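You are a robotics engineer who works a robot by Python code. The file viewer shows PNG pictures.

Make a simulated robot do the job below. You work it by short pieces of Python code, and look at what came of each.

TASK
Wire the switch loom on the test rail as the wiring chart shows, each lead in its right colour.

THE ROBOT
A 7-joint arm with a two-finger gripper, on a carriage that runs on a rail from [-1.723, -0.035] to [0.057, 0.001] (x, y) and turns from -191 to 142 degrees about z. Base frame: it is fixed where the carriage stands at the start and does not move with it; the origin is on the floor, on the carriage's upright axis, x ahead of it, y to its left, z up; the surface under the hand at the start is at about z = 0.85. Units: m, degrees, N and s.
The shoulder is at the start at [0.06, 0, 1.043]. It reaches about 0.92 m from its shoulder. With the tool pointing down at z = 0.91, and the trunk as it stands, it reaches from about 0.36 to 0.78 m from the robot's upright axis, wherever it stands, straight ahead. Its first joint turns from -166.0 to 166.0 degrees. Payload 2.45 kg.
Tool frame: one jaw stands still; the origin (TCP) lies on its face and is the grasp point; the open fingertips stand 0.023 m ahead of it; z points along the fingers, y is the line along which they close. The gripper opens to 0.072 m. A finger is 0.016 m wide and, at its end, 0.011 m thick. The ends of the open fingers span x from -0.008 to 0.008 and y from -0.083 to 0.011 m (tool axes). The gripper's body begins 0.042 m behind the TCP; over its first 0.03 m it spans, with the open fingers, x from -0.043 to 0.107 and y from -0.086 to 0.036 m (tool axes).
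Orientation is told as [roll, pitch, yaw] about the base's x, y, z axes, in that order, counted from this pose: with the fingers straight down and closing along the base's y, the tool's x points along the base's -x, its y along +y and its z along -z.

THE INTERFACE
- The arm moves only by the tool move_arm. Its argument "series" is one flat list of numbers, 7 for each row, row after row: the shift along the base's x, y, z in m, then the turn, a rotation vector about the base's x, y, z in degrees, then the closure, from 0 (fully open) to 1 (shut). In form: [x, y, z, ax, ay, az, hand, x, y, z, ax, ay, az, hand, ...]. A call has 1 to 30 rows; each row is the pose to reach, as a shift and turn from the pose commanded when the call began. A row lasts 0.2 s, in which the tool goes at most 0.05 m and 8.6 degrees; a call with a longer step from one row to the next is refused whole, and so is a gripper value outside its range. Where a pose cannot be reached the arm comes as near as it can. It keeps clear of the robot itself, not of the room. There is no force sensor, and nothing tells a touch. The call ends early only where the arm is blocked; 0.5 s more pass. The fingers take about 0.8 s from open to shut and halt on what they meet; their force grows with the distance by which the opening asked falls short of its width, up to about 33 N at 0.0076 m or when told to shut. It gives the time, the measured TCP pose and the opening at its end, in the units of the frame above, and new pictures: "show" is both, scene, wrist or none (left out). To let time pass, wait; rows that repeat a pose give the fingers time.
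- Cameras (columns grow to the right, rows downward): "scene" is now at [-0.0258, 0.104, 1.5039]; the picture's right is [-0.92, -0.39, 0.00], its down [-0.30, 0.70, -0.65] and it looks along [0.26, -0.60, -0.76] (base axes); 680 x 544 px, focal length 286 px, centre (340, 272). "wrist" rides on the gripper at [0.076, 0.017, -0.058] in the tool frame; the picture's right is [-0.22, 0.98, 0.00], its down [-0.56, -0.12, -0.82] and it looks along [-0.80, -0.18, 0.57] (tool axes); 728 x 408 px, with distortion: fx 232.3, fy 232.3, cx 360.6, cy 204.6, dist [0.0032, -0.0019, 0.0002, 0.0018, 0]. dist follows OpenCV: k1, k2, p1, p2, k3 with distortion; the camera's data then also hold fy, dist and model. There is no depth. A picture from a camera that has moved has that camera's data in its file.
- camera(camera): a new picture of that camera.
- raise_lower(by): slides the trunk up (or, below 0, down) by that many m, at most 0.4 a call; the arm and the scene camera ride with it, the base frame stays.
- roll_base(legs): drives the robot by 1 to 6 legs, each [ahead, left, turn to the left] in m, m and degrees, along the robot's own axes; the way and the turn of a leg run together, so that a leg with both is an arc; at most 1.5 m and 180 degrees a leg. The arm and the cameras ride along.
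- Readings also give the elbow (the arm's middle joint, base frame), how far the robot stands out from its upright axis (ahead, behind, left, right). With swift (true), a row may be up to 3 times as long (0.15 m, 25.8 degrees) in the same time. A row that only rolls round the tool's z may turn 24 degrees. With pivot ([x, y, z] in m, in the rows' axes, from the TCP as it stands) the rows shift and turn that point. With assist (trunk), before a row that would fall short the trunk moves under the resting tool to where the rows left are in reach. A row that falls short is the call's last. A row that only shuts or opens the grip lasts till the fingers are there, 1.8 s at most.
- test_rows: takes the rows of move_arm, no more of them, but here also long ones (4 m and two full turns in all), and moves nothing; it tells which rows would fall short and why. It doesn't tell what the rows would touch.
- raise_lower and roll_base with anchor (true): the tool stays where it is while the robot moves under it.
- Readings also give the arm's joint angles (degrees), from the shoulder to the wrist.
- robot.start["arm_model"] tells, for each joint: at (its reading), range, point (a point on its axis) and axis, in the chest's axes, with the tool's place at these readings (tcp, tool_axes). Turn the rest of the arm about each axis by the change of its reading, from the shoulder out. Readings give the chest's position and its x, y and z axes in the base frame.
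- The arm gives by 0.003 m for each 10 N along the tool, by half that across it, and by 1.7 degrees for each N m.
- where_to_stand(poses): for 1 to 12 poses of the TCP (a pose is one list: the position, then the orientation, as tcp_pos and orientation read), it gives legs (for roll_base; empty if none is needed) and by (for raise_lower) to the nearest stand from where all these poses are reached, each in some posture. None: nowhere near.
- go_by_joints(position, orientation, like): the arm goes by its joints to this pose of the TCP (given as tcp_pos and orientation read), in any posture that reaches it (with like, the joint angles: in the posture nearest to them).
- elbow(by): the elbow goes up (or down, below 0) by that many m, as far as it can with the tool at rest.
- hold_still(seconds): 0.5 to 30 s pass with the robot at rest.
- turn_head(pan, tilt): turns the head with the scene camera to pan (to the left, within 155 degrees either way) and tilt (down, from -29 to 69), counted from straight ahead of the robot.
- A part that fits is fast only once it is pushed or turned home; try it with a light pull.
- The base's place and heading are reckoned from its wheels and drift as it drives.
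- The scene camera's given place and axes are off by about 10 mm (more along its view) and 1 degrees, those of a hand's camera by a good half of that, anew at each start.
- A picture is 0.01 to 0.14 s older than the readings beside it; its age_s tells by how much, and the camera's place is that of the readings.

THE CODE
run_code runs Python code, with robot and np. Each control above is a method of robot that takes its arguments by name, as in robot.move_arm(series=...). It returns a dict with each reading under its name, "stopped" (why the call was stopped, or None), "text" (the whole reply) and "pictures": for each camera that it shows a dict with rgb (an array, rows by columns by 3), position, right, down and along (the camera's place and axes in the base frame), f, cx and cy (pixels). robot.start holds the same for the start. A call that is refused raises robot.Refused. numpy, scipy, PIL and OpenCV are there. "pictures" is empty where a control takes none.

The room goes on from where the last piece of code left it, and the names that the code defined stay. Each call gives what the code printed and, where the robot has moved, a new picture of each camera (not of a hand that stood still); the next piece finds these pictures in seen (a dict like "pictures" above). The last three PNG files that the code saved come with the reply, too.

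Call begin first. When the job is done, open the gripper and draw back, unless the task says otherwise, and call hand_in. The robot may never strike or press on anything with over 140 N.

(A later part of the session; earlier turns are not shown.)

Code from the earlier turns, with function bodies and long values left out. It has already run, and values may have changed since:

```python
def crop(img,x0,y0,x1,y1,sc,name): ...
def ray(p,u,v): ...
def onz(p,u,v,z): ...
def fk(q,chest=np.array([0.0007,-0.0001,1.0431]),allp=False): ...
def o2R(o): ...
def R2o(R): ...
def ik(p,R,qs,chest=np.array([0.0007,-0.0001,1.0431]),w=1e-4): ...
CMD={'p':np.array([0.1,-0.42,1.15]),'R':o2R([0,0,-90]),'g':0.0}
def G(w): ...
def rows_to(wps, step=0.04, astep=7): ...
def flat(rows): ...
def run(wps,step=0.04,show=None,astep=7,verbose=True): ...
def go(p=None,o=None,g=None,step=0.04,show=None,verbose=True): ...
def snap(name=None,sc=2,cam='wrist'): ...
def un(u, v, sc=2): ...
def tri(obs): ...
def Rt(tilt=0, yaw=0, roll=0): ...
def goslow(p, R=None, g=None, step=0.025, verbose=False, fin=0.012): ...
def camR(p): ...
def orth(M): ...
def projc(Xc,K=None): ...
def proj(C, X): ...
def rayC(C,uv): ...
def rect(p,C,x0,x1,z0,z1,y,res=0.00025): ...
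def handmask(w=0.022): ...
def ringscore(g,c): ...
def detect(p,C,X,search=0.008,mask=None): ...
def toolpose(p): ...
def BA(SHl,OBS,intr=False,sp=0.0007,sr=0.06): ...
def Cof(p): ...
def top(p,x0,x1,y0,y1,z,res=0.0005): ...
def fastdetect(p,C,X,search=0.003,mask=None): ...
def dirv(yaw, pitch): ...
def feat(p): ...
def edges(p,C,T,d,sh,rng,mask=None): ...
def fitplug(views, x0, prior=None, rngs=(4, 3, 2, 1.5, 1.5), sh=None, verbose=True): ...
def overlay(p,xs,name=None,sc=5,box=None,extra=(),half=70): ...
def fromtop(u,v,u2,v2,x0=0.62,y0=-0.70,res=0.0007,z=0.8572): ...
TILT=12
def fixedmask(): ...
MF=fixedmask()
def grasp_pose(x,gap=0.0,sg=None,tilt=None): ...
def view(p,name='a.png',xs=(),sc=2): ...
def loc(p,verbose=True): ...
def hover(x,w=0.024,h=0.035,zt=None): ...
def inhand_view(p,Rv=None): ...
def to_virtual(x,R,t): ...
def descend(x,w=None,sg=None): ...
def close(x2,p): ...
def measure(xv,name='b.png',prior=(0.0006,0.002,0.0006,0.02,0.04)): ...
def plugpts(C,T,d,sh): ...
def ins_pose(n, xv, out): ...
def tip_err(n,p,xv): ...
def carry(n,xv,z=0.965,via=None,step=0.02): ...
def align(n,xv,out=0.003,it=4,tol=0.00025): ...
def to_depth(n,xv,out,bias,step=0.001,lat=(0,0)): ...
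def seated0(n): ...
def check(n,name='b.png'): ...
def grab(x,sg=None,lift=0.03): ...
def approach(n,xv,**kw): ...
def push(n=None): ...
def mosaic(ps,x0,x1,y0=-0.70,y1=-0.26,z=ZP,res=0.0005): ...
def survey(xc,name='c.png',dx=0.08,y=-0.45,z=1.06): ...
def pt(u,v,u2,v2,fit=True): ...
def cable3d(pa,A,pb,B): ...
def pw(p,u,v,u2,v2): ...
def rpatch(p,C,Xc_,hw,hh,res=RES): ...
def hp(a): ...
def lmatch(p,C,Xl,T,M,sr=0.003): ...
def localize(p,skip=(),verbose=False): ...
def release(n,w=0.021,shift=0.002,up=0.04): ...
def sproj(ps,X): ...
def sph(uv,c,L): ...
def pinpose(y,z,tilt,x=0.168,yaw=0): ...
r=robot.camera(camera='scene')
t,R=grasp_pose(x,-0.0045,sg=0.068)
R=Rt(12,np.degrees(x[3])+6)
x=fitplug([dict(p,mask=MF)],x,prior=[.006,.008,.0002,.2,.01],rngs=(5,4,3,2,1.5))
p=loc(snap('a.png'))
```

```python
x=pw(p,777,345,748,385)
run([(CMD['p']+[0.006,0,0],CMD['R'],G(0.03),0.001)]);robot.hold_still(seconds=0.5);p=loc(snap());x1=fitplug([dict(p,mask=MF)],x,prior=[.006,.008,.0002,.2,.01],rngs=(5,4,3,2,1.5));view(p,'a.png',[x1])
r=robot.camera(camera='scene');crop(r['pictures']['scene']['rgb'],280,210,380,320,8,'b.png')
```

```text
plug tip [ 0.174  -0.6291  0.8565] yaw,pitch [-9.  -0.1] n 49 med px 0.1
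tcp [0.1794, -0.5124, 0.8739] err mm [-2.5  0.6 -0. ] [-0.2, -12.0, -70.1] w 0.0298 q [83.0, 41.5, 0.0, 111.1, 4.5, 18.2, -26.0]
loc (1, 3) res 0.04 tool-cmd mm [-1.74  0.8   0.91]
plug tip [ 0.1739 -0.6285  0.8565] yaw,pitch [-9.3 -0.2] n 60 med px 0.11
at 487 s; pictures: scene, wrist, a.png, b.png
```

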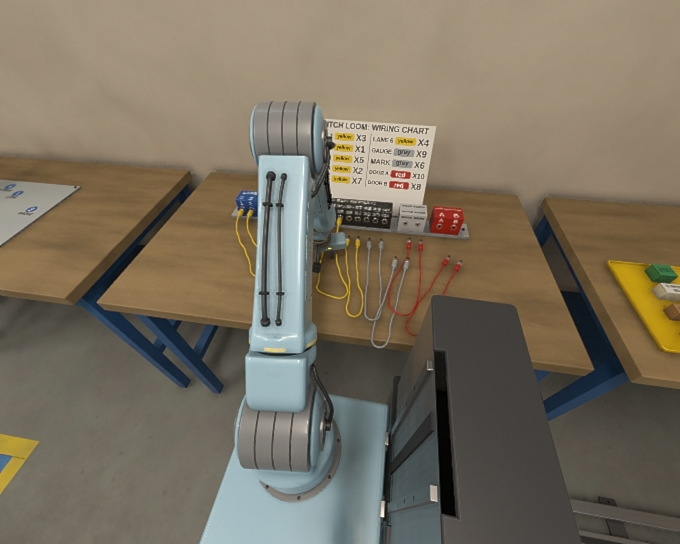

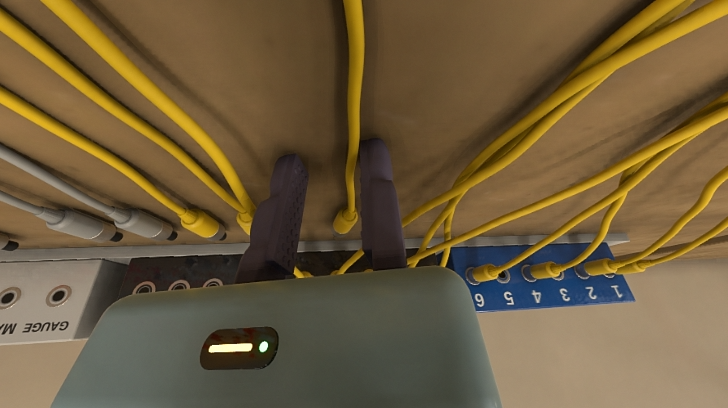

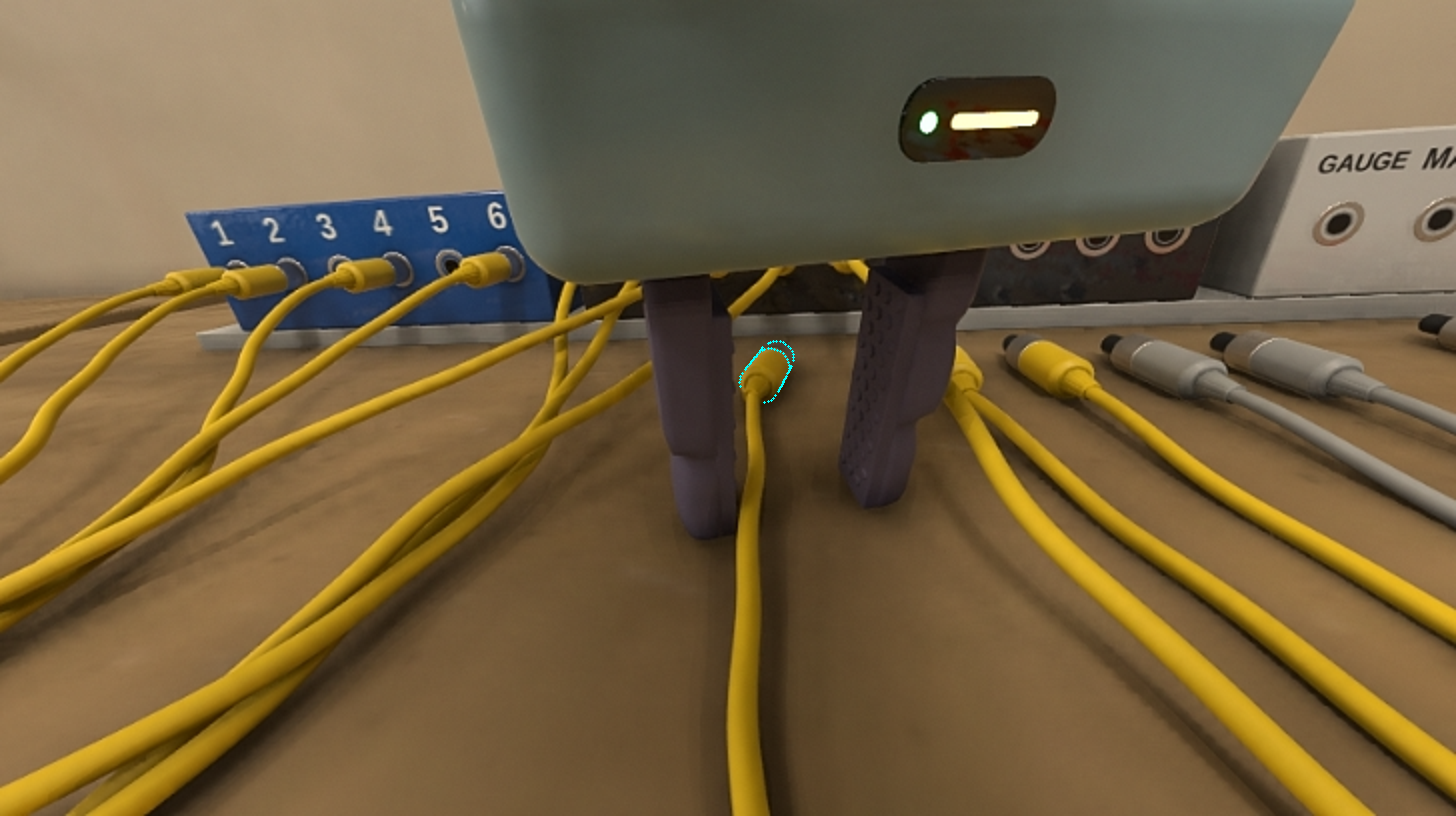

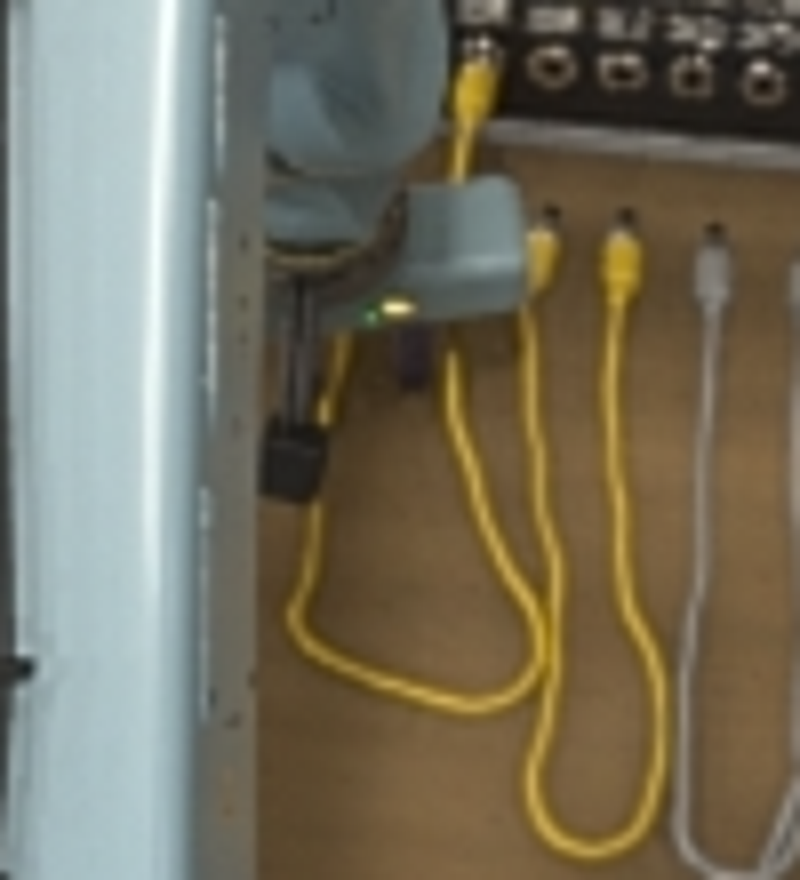

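```python
run([(CMD['p']+[0.014,0,0],CMD['R'],G(0.03),0.001)]);p=loc(snap('b.png'))
run([(CMD['p']+[0,0,0.03],CMD['R'],G(0.03),0.003),(CMD['p']+[-0.02,-0.03,0.07],Rt(0,0),G(0.021),0.01)])
goslow((0.15,-0.585,0.955),Rt(0,0),G(0.021));p=loc(snap());x1=fitplug([p],x1,prior=[.006,.008,.0002,.2,.01],rngs=(5,4,3,2,1.5));view(p,'a.png',[x1])
```

```text
tcp [0.1962, -0.5124, 0.8748] err mm [0.3 0.6 0.9] [-0.1, -11.9, -70.1] w 0.0298 q [80.8, 41.7, -0.6, 110.5, 4.8, 18.7, -24.6]
loc (0, 3) res 0.04 tool-cmd mm [-0.11 -0.03  0.8 ]
tcp [0.1757, -0.5434, 0.9432] err mm [-0.2 -0.4 -0.7] [-0.1, 0.0, -89.9] w 0.0208 q [75.0, 40.9, -12.2, 94.7, -2.8, 53.1, -16.3]
loc (4, 7) res 0.08 tool-cmd mm [-1.36  0.05  0.23]
plug tip [ 0.1738 -0.6284  0.8565] yaw,pitch [-9.3 -0.3] n 70 med px 0.1
at 495 s; pictures: scene, wrist, b.png, a.png
```

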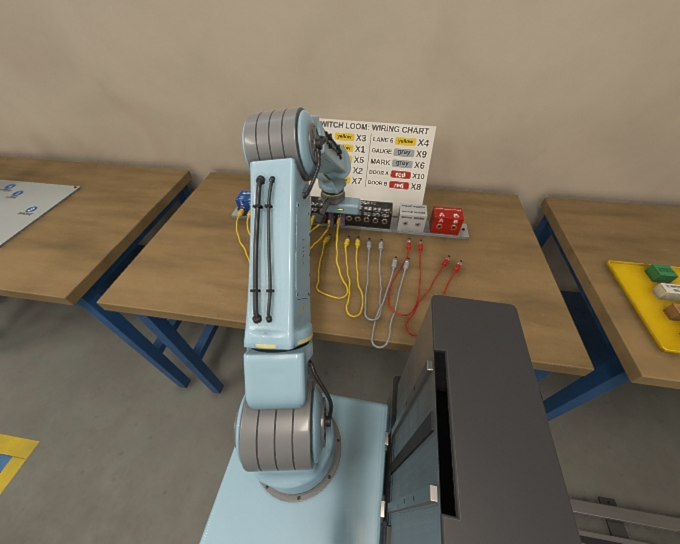

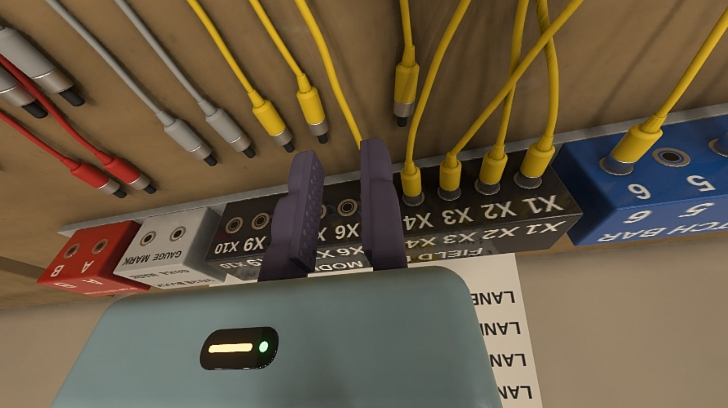

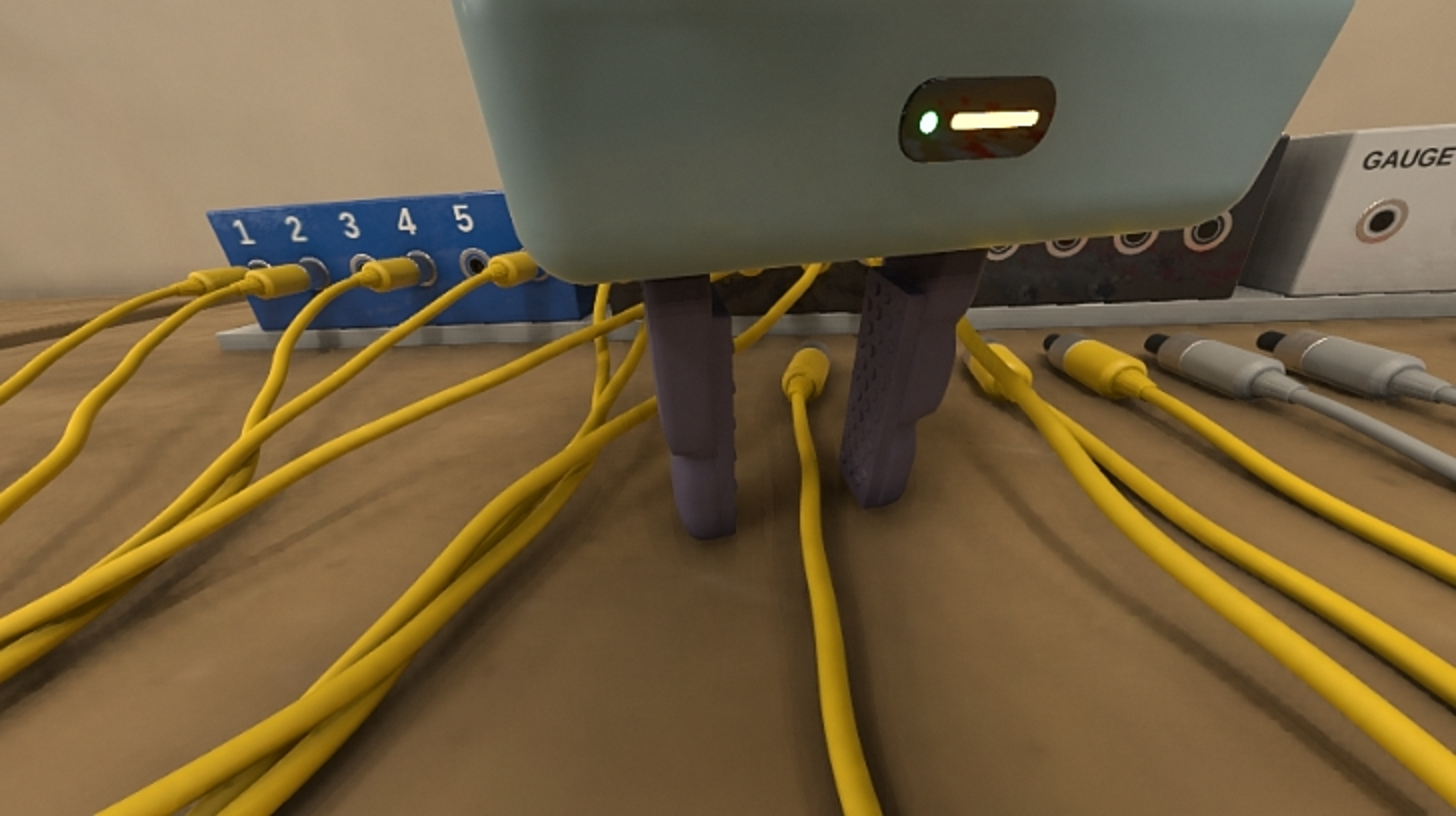

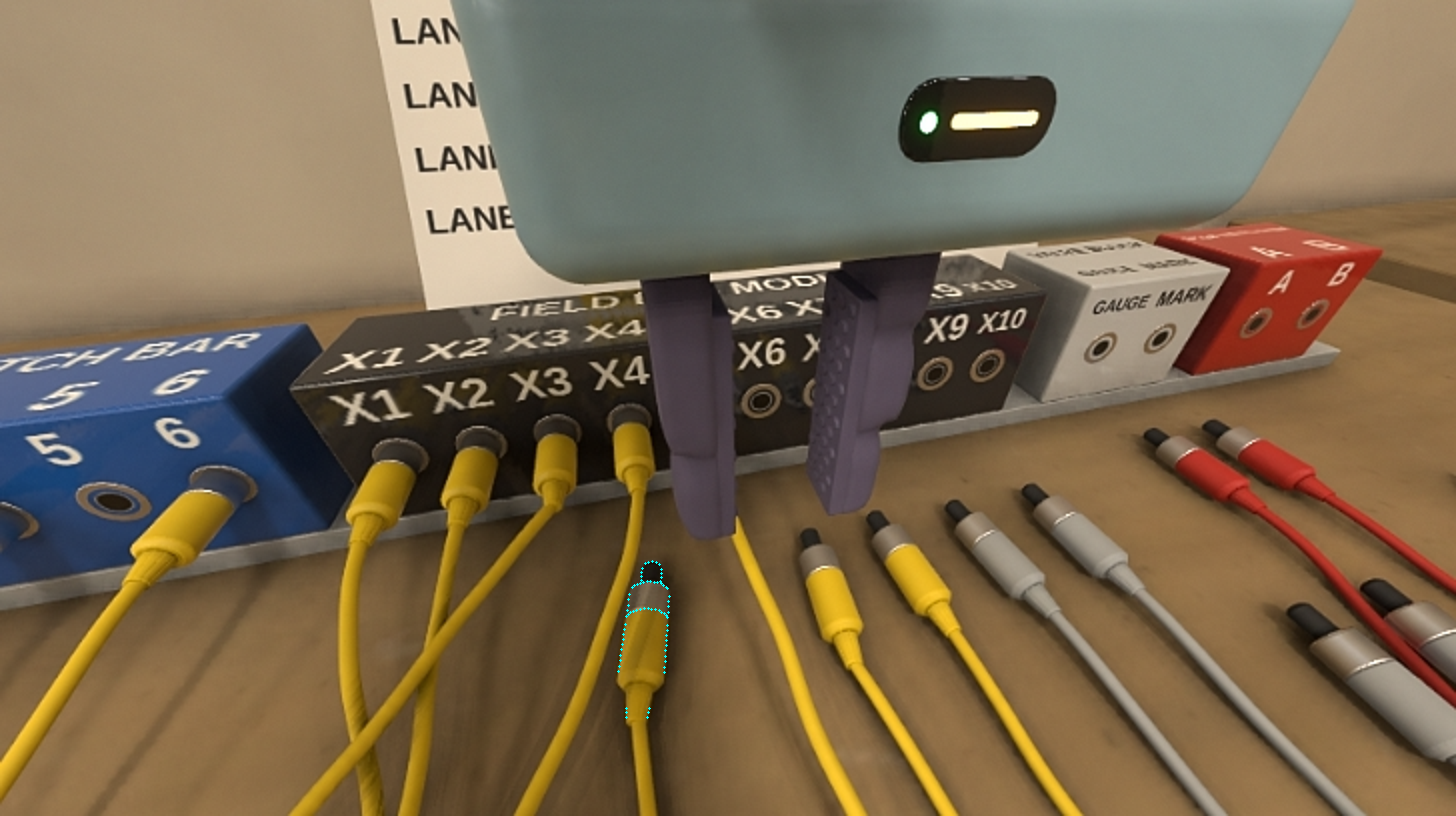

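```python
x=x1;t,R=grasp_pose(x,0.0025,sg=0.035);ey=R[:,1];print(t)
g0=G(0.003)
run([(t-ey*0.022+[0,0,0.07],R,g0,0.012),(t-ey*0.022+[0,0,0.019],R,g0,0.008),(t-ey*0.010+[0,0,0.019],R,g0,0.004),(t+[0,0,0.019],R,G(0.021),0.003)])
p=loc(snap());x1=fitplug([dict(p,mask=MF)],x,prior=[.002,.002,.0002,.05,.01],rngs=(3,2,1.5));view(p,'a.png',[x1])
```

```text
[ 0.18992991 -0.59166381  0.87470668]
tcp [0.1885, -0.5897, 0.8932] err mm [-1.4  2.  -0.5] [0.1, -11.9, -99.2] w 0.0208 q [71.6, 47.7, -15.0, 93.0, 6.3, 34.4, -2.9]
loc (0, 1) res 0.0 tool-cmd mm [-1.58  1.15 -0.31]
plug tip [ 0.1737 -0.6286  0.8565] yaw,pitch [-9.3  0. ] n 53 med px 0.1
at 499 s; pictures: scene, wrist, a.png
```

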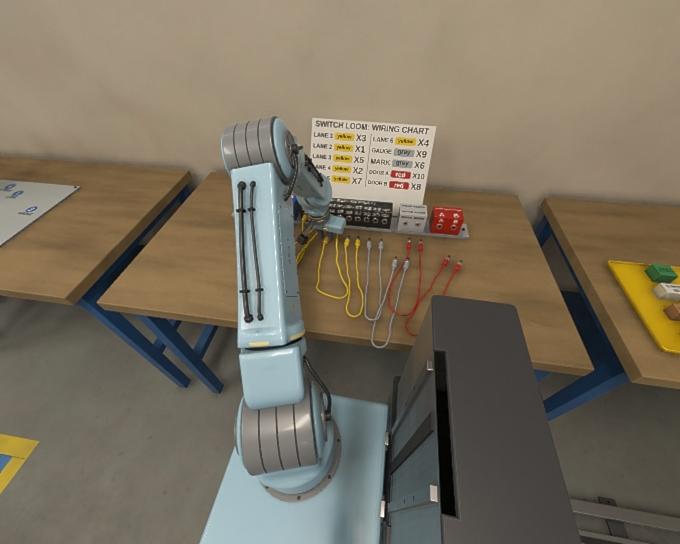

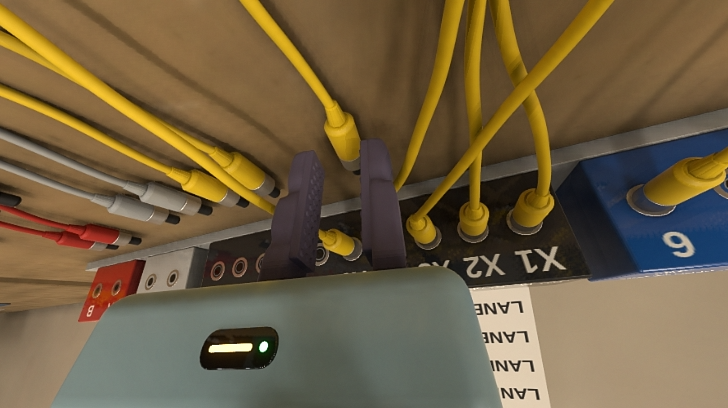

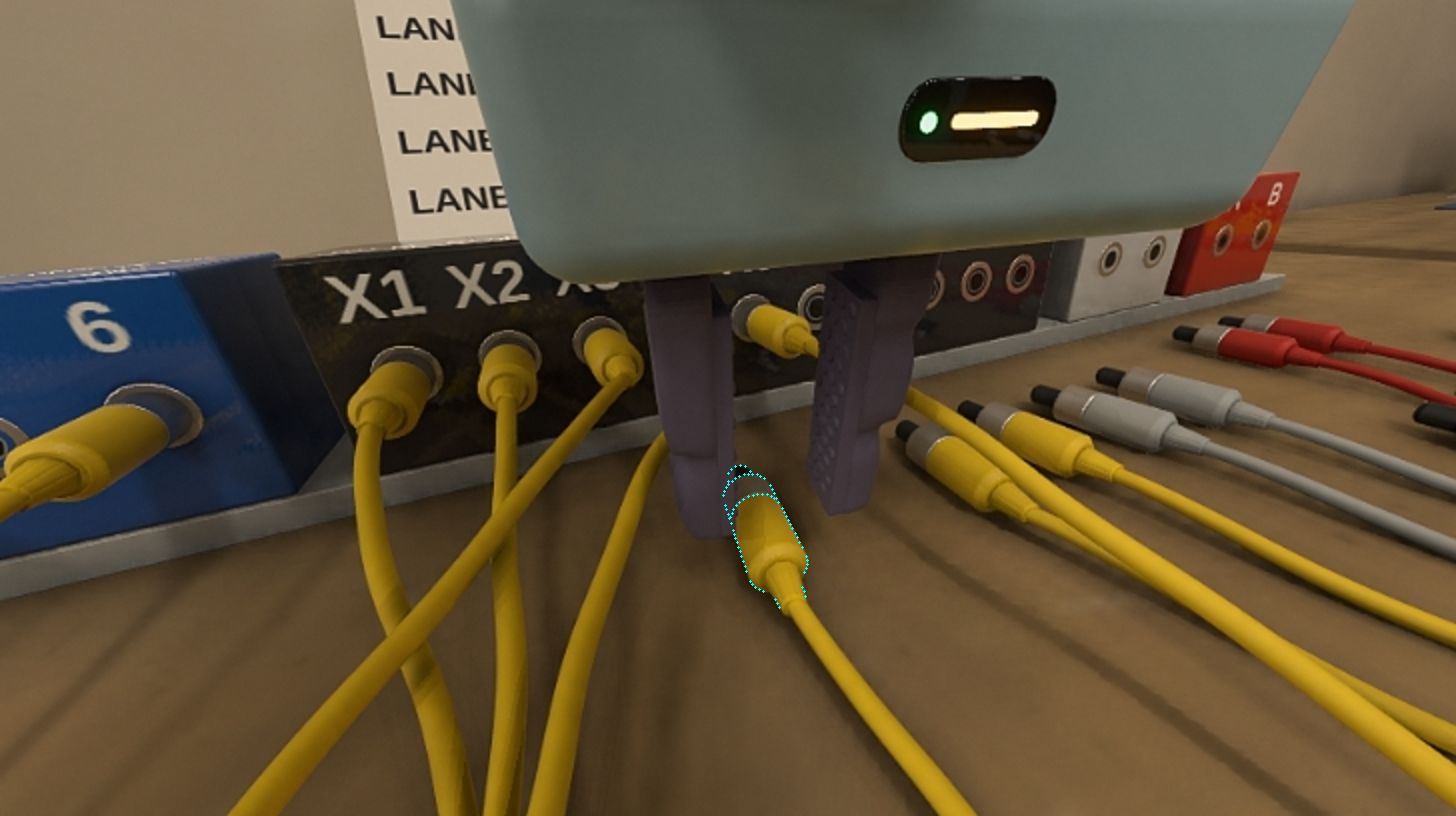

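```python
xv=grab(x1,sg=0.035,lift=0.006)
if xv is not None:
    run([(CMD['p']+[-0.01,0.055,0.008],Rt(TILT,-3),1.0,0.007)])
    approach('L3',xv,z=0.965,via=[(0.36,-0.54,0.965)],step=0.015)
```

```text
tcp [0.1892, -0.5915, 0.8748] err mm [-0.7  0.4  0.3] [0.2, -12.0, -99.2] w 0.0208 q [72.0, 49.6, -14.3, 92.9, 7.4, 32.1, -2.6]
loc (0, 1) res 0.01 tool-cmd mm [-1.2   0.59  0.14]
plug tip [ 0.1738 -0.6284  0.8565] yaw,pitch [-9.3  0.1] n 45 med px 0.1
in tool [ -8.86 -39.02 -18.01]
tcp [0.1881, -0.5904, 0.8748] err mm [-0.7  1.3  0.3] [0.0, -12.0, -99.1] w 0.0135 q [72.0, 49.6, -14.5, 93.1, 7.4, 31.9, -2.6]
plug tip [-0.0066 -0.0395 -0.0181] yaw,pitch [-0.5 -0.2] n 38 med px 0.11
tcp [0.1768, -0.5362, 0.8881] err mm [-2.   0.5 -0.4] [0.0, -12.0, -92.8] w 0.0135 q [74.3, 42.4, -10.8, 106.0, 7.8, 24.1, -7.4]
tcp [0.4318, -0.6246, 0.912] err mm [-1.2  1.1 -0. ] [-0.2, -12.2, -88.4] w 0.0135 q [53.6, 60.6, -17.4, 59.9, -3.6, 58.7, 5.0]
plug tip [-0.0067 -0.0398 -0.0183] yaw,pitch [-0.5 -0.2] n 38 med px 0.1
cmd 4.0 n (1, 7) tip [ 0.07  4.11 -0.61] [0.06 0.06] | refit [-0.03  3.53 -0.65] [-0.1  0.7] w 0.0135
cmd 2.5 n (1, 6) tip [0.35 2.27 0.48] [0.05 0.05] | refit [0.4  1.71 0.56] [0.1 0.9] w 0.0135
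bias [-0.78 -0.2   0.65]
at 515 s; pictures: scene, wrist, b.png, a.png
```

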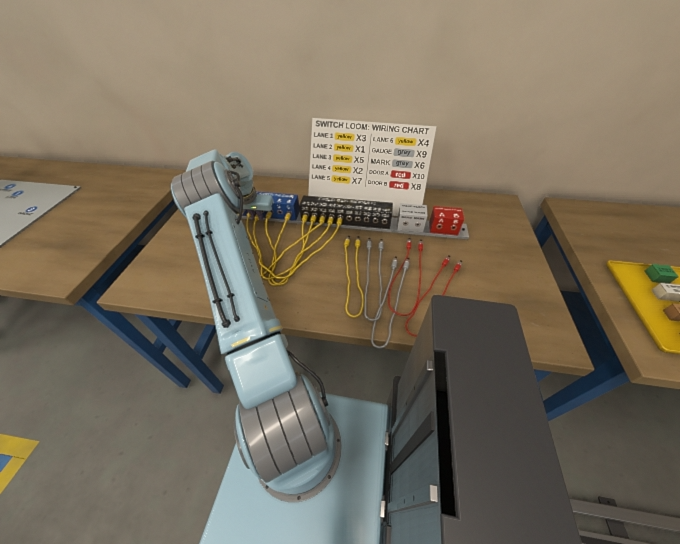

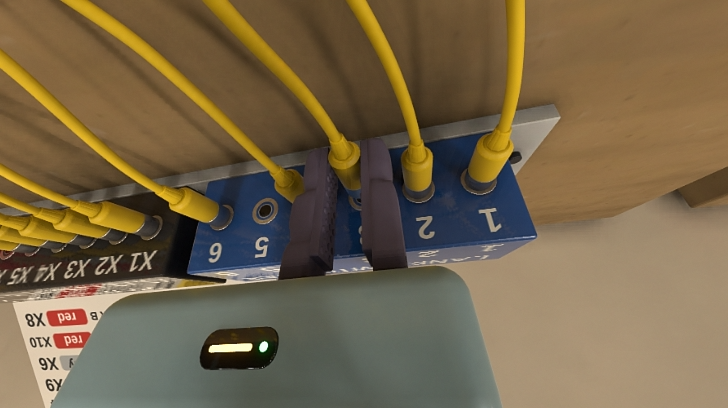

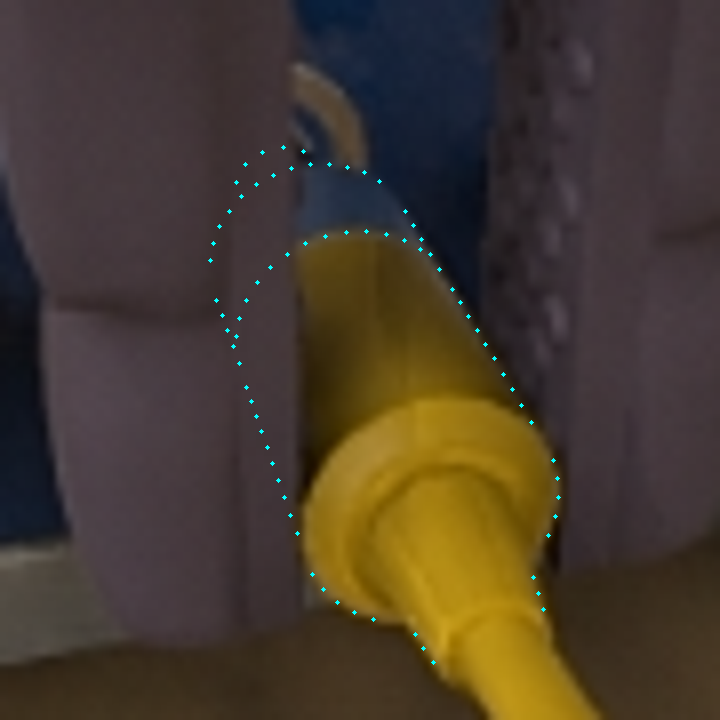

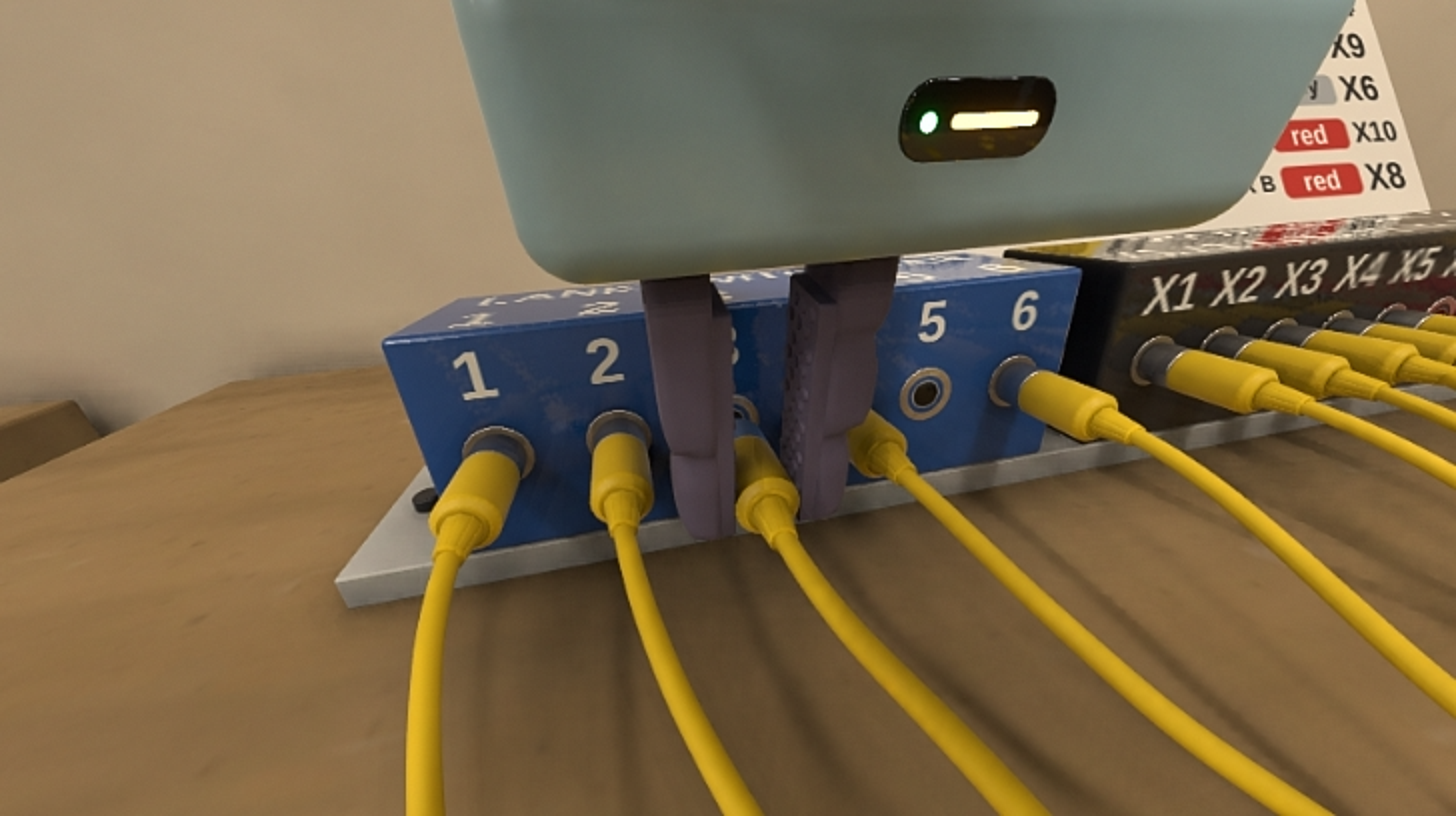

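```python
if push():
    release('L3',w=0.020);p=check('L3');survey(0.02,dx=0.16)
    r=robot.camera(camera='scene');crop(r['pictures']['scene']['rgb'],220,180,490,360,5,'a.png')
```

```text
cmd -4.5 n (1, 7) tip [-0.25 -3.33 -0.15] [-0.09 -0.04] | refit [-0.27 -4.01 -0.16] [-0.1  0.8] w 0.0135
cmd -12.0 n (1, 7) tip [-0.26 -7.42 -0.15] [-0.27 -0.4 ] | refit [-0.09 -7.84 -0.02] [-0.1  0.4] w 0.0135
cmd -15.5 n (1, 6) tip [ -0.27 -11.71  -0.16] [-0.21 -0.32] | refit [ -0.38 -12.44  -0.18] [-0.3  0.6] w 0.0135
cmd -17.0 n (1, 6) tip [ -0.27 -12.02  -0.17] [-0.27 -0.42] | refit [ -0.28 -12.55  -0.23] [-0.3  0.2] w 0.0135
cmd -18.5 n (1, 6) tip [ -0.27 -12.02  -0.18] [-0.29 -0.54] | refit [ -0.29 -12.63  -0.21] [-0.3  0.2] w 0.0135
cmd -10.4 n (1, 6) tip [ -0.28 -12.06  -0.14] [0.08 0.17] | refit [ -0.34 -12.88  -0.19] [0.1 1.1] w 0.0135
pull test moved mm -0.03
tcp [0.4347, -0.6326, 0.9517] err mm [-1.5  1.   0.1] [-0.2, -12.4, -88.7] w 0.0195 q [53.8, 59.5, -18.4, 55.0, -5.9, 65.7, 3.3]
check L3 n (1, 8) [  0.05 -11.56  -0.08] [ 1.1 -0.7]
at 533 s; pictures: scene, wrist, b.png, c.png, a.png
```

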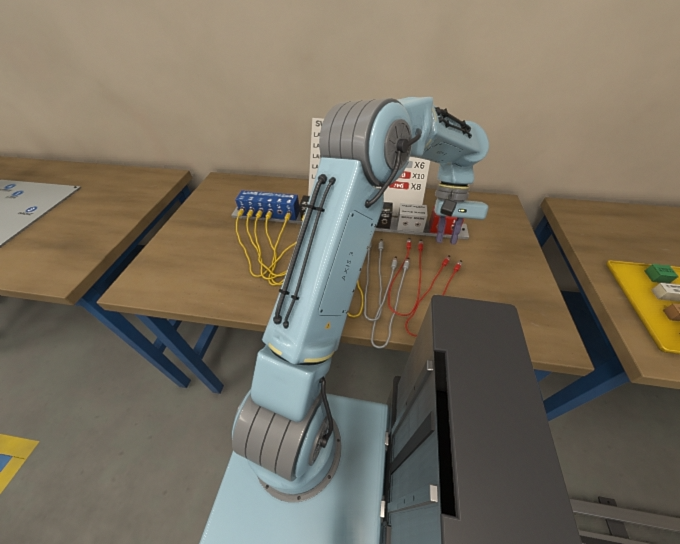

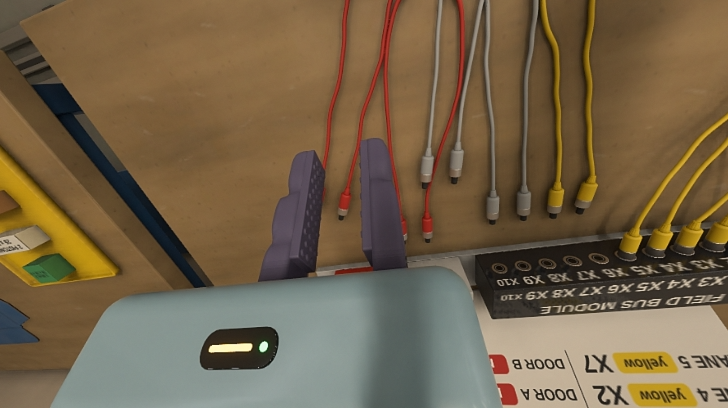

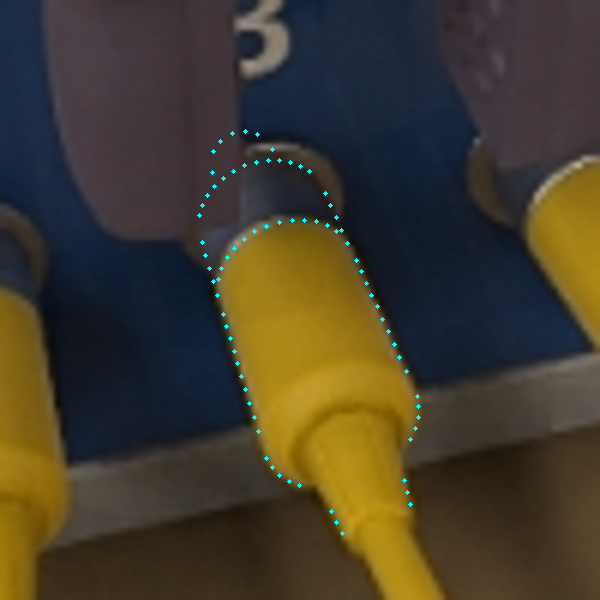

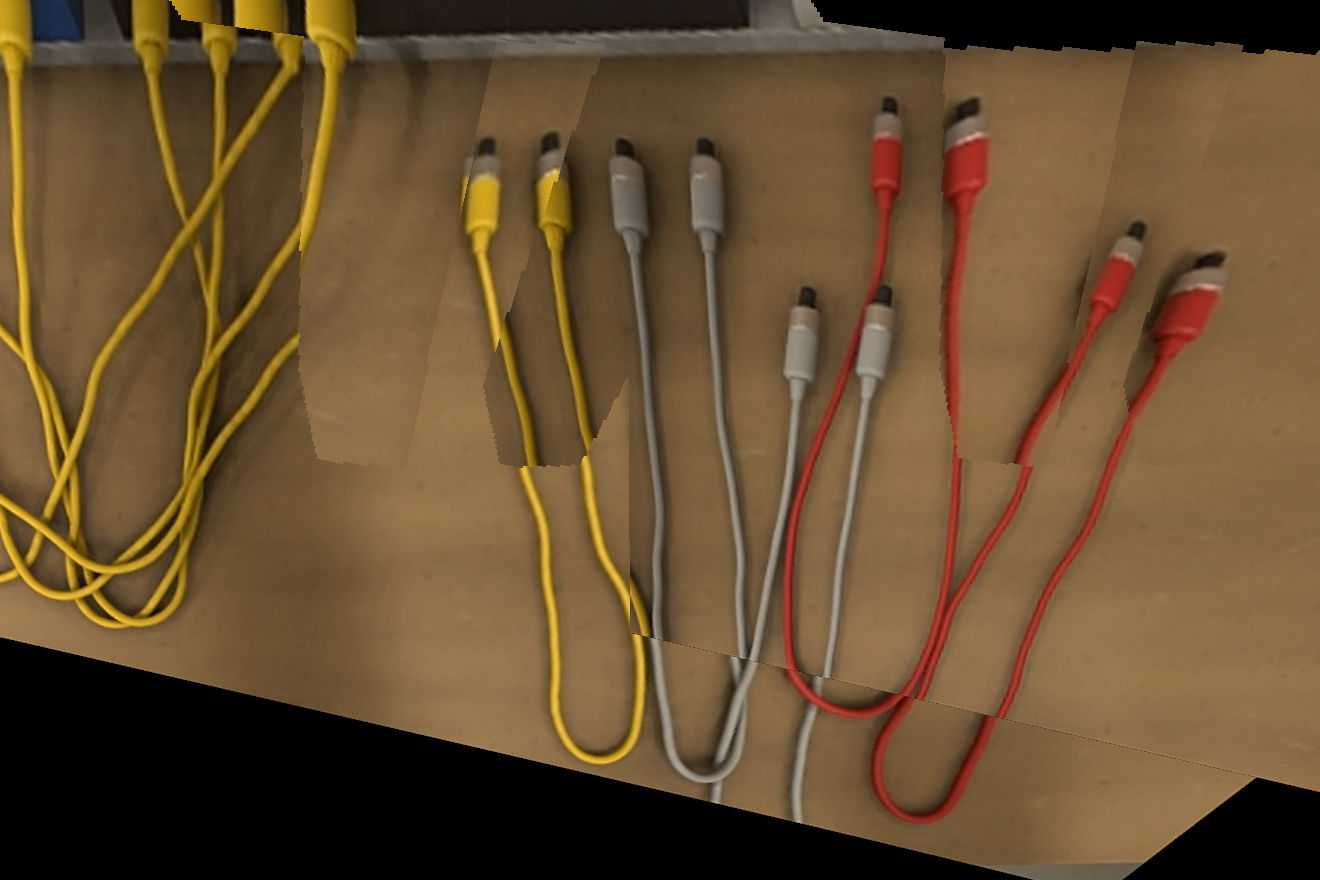

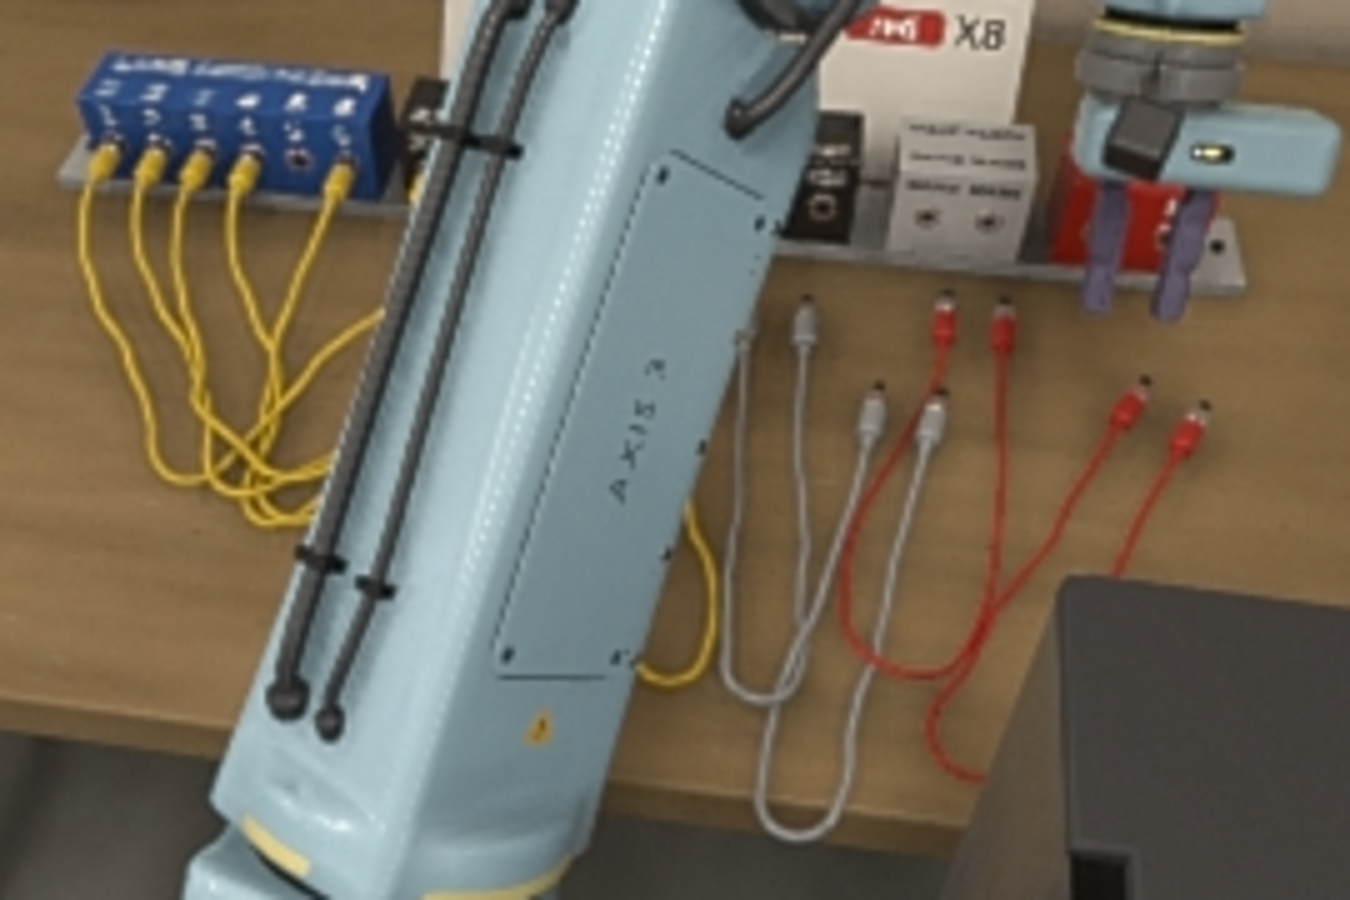

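```python
x=pt(486,138,482,235)
x,p=hover(x,w=0.021)
xv=grab(x)
if xv is not None:
    run([(CMD['p']+[0.0,0.04,0.045],Rt(TILT,0),1.0,0.012)])
    approach('L5',xv,z=0.965,via=[(0.30,-0.54,0.965)],step=0.015)
```

```text
plug tip [ 0.1068 -0.6284  0.8568] yaw,pitch [-3.9 -0.5] n 148 med px 0.11
loc (2, 5) res 0.06 tool-cmd mm [-0.77  0.41  0.49]
plug tip [ 0.1069 -0.6298  0.8565] yaw,pitch [-4.2  0.1] n 69 med px 0.09
tcp [0.1189, -0.5935, 0.8747] err mm [-0.7 -0.7  0.3] [-0.1, -12.1, -94.0] w 0.0208 q [79.4, 49.1, -14.5, 94.2, 13.4, 31.2, -20.0]
loc (0, 2) res 0.02 tool-cmd mm [-1.49 -0.66  0.26]
plug tip [ 0.1072 -0.6295  0.8567] yaw,pitch [-4.1 -0.1] n 46 med px 0.08
in tool [ -8.34 -36.67 -18.17]
tcp [0.1185, -0.5934, 0.8747] err mm [-0.6 -0.7  0.3] [0.0, -12.1, -94.1] w 0.0138 q [79.5, 49.1, -14.3, 94.3, 13.5, 31.0, -20.1]
plug tip [-0.0063 -0.0372 -0.0183] yaw,pitch [0.2 0.3] n 38 med px 0.1
tcp [0.119, -0.5513, 0.948] err mm [-0.1  1.4 -1.4] [-0.1, -12.1, -89.9] w 0.0138 q [78.3, 37.6, -15.2, 102.5, 9.6, 34.7, -23.6]
tcp [0.3654, -0.6293, 0.9122] err mm [ 0.2  0.4 -0.4] [-0.3, -11.8, -88.9] w 0.0138 q [57.2, 56.9, -19.0, 68.6, 1.5, 53.7, -1.6]
plug tip [-0.0063 -0.0372 -0.0183] yaw,pitch [0.3 0.6] n 40 med px 0.09
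cmd 4.0 n (1, 10) tip [-0.84  3.36  0.05] [-0.02  0.24] | refit [-0.85  3.25  0.03] [0.2 0.3] w 0.0138
cmd 2.5 n (1, 10) tip [0.57 2.42 1.22] [-0.    0.32] | refit [0.57 2.45 1.18] [0.1 0.2] w 0.0138
bias [-0.2   0.06 -0.37]
at 553 s; pictures: scene, wrist, b.png, a.png
```

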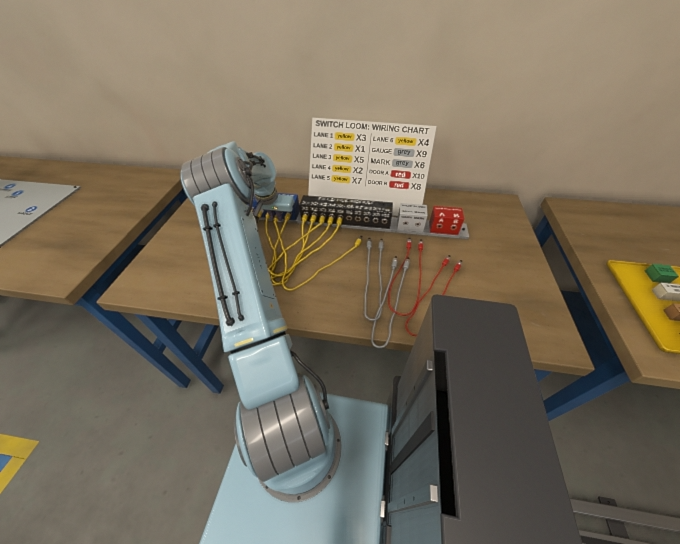

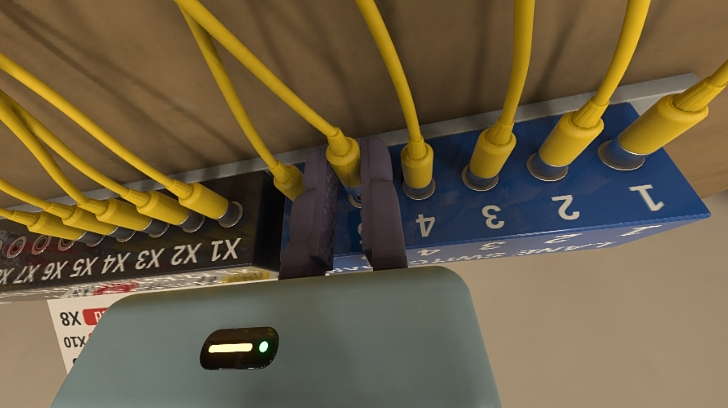

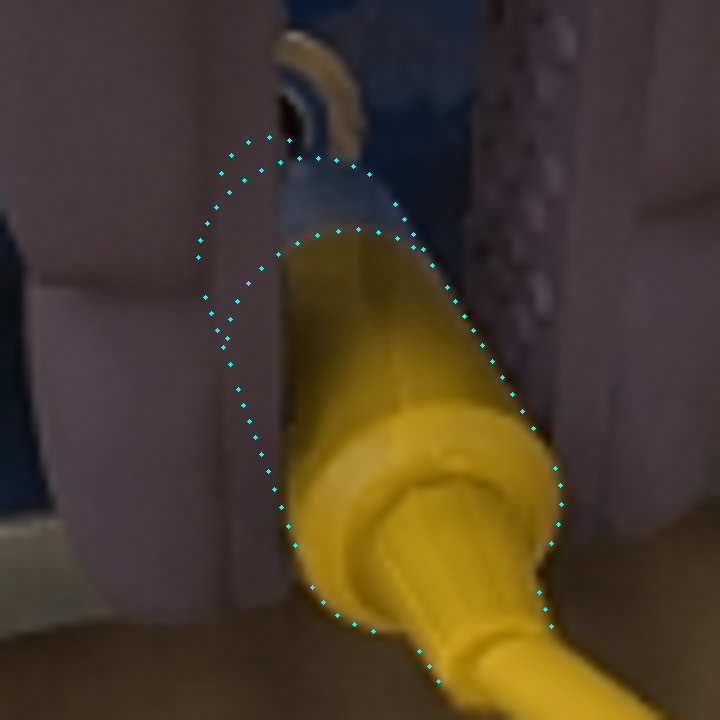

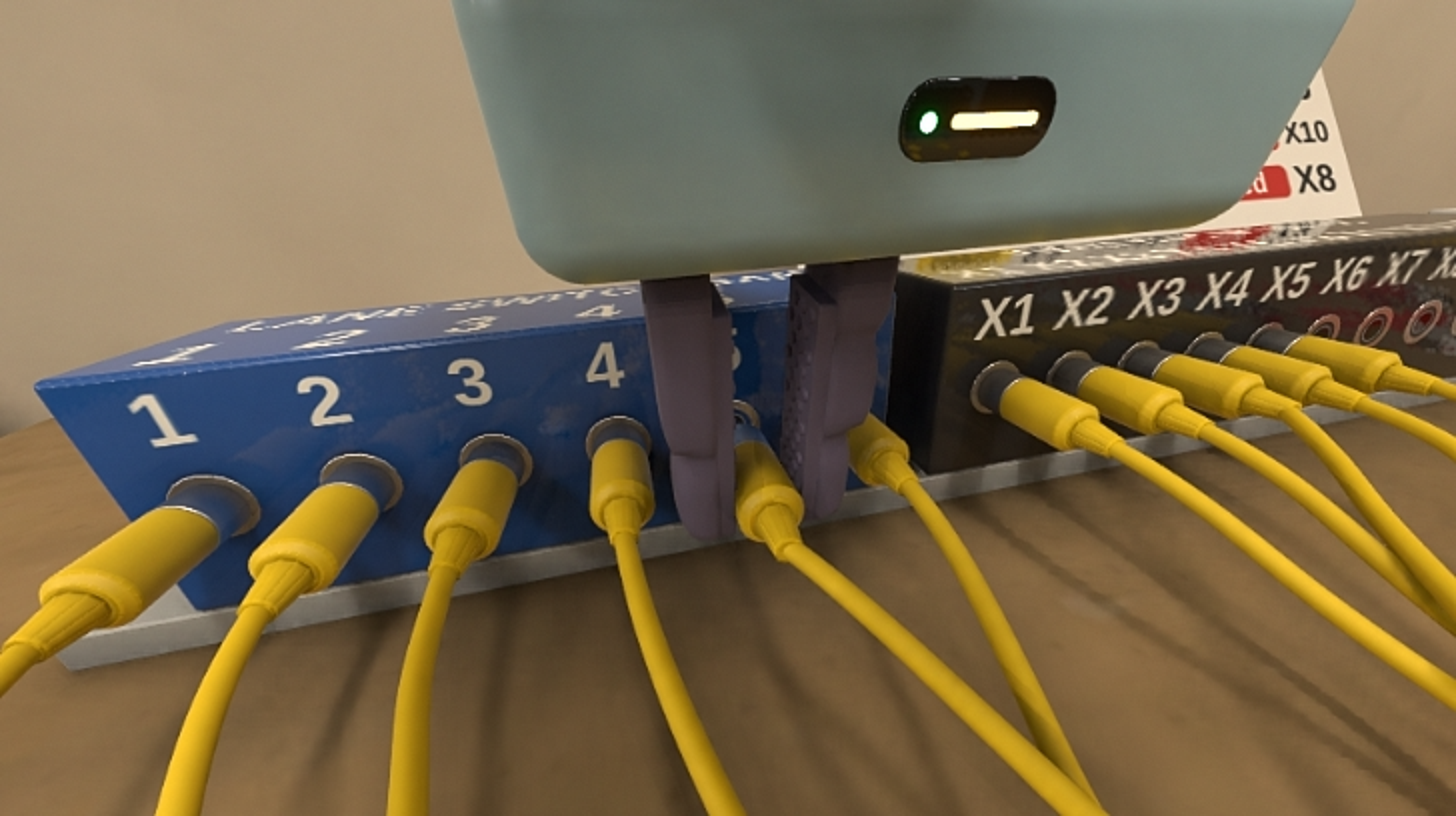

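```python
if push():
    release('L5',w=0.020);p=check('L5')
    go(CMD['p']+[0,0.04,0.02],step=0.015,verbose=False)
    goslow((0.075,-0.575,0.96),Rt(0,-15),G(0.021));p=loc(snap('a.png'))
```

```text
cmd -4.5 n (0, 9) tip [ 0.05 -2.84  0.02] [0.09 0.18] | refit [ 0.13 -3.02  0.09] [0.4 0.5] w 0.0138
cmd -12.0 n (0, 8) tip [ 0.08 -7.61 -0.01] [-0.14 -0.37] | refit [ 0.17 -7.96  0.07] [0.3 0.2] w 0.0138
cmd -15.5 n (0, 7) tip [  0.07 -12.09  -0.08] [-0.16 -0.47] | refit [  0.12 -12.22  -0.14] [ 0.1 -0.4] w 0.0138
cmd -17.0 n (0, 7) tip [  0.06 -12.28  -0.11] [-0.12 -0.55] | refit [  0.13 -12.3   -0.22] [ 0.1 -0.7] w 0.0138
cmd -10.7 n (0, 7) tip [ 6.000e-02 -1.225e+01 -1.000e-02] [0.28 0.29] | refit [  0.02 -12.34  -0.14] [0.4 0.2] w 0.0138
pull test moved mm 0.02
tcp [0.3669, -0.6379, 0.9531] err mm [-0.6  0.5 -0. ] [0.0, -11.7, -88.9] w 0.0197 q [57.7, 55.3, -19.7, 64.3, -1.0, 60.6, -3.5]
check L5 n (1, 10) [  0.14 -11.45   0.02] [ 2.2 -1.5]
loc (3, 6) res 0.06 tool-cmd mm [-0.75 -0.22 -0.06]
at 568 s; pictures: scene, wrist, b.png, a.png
```

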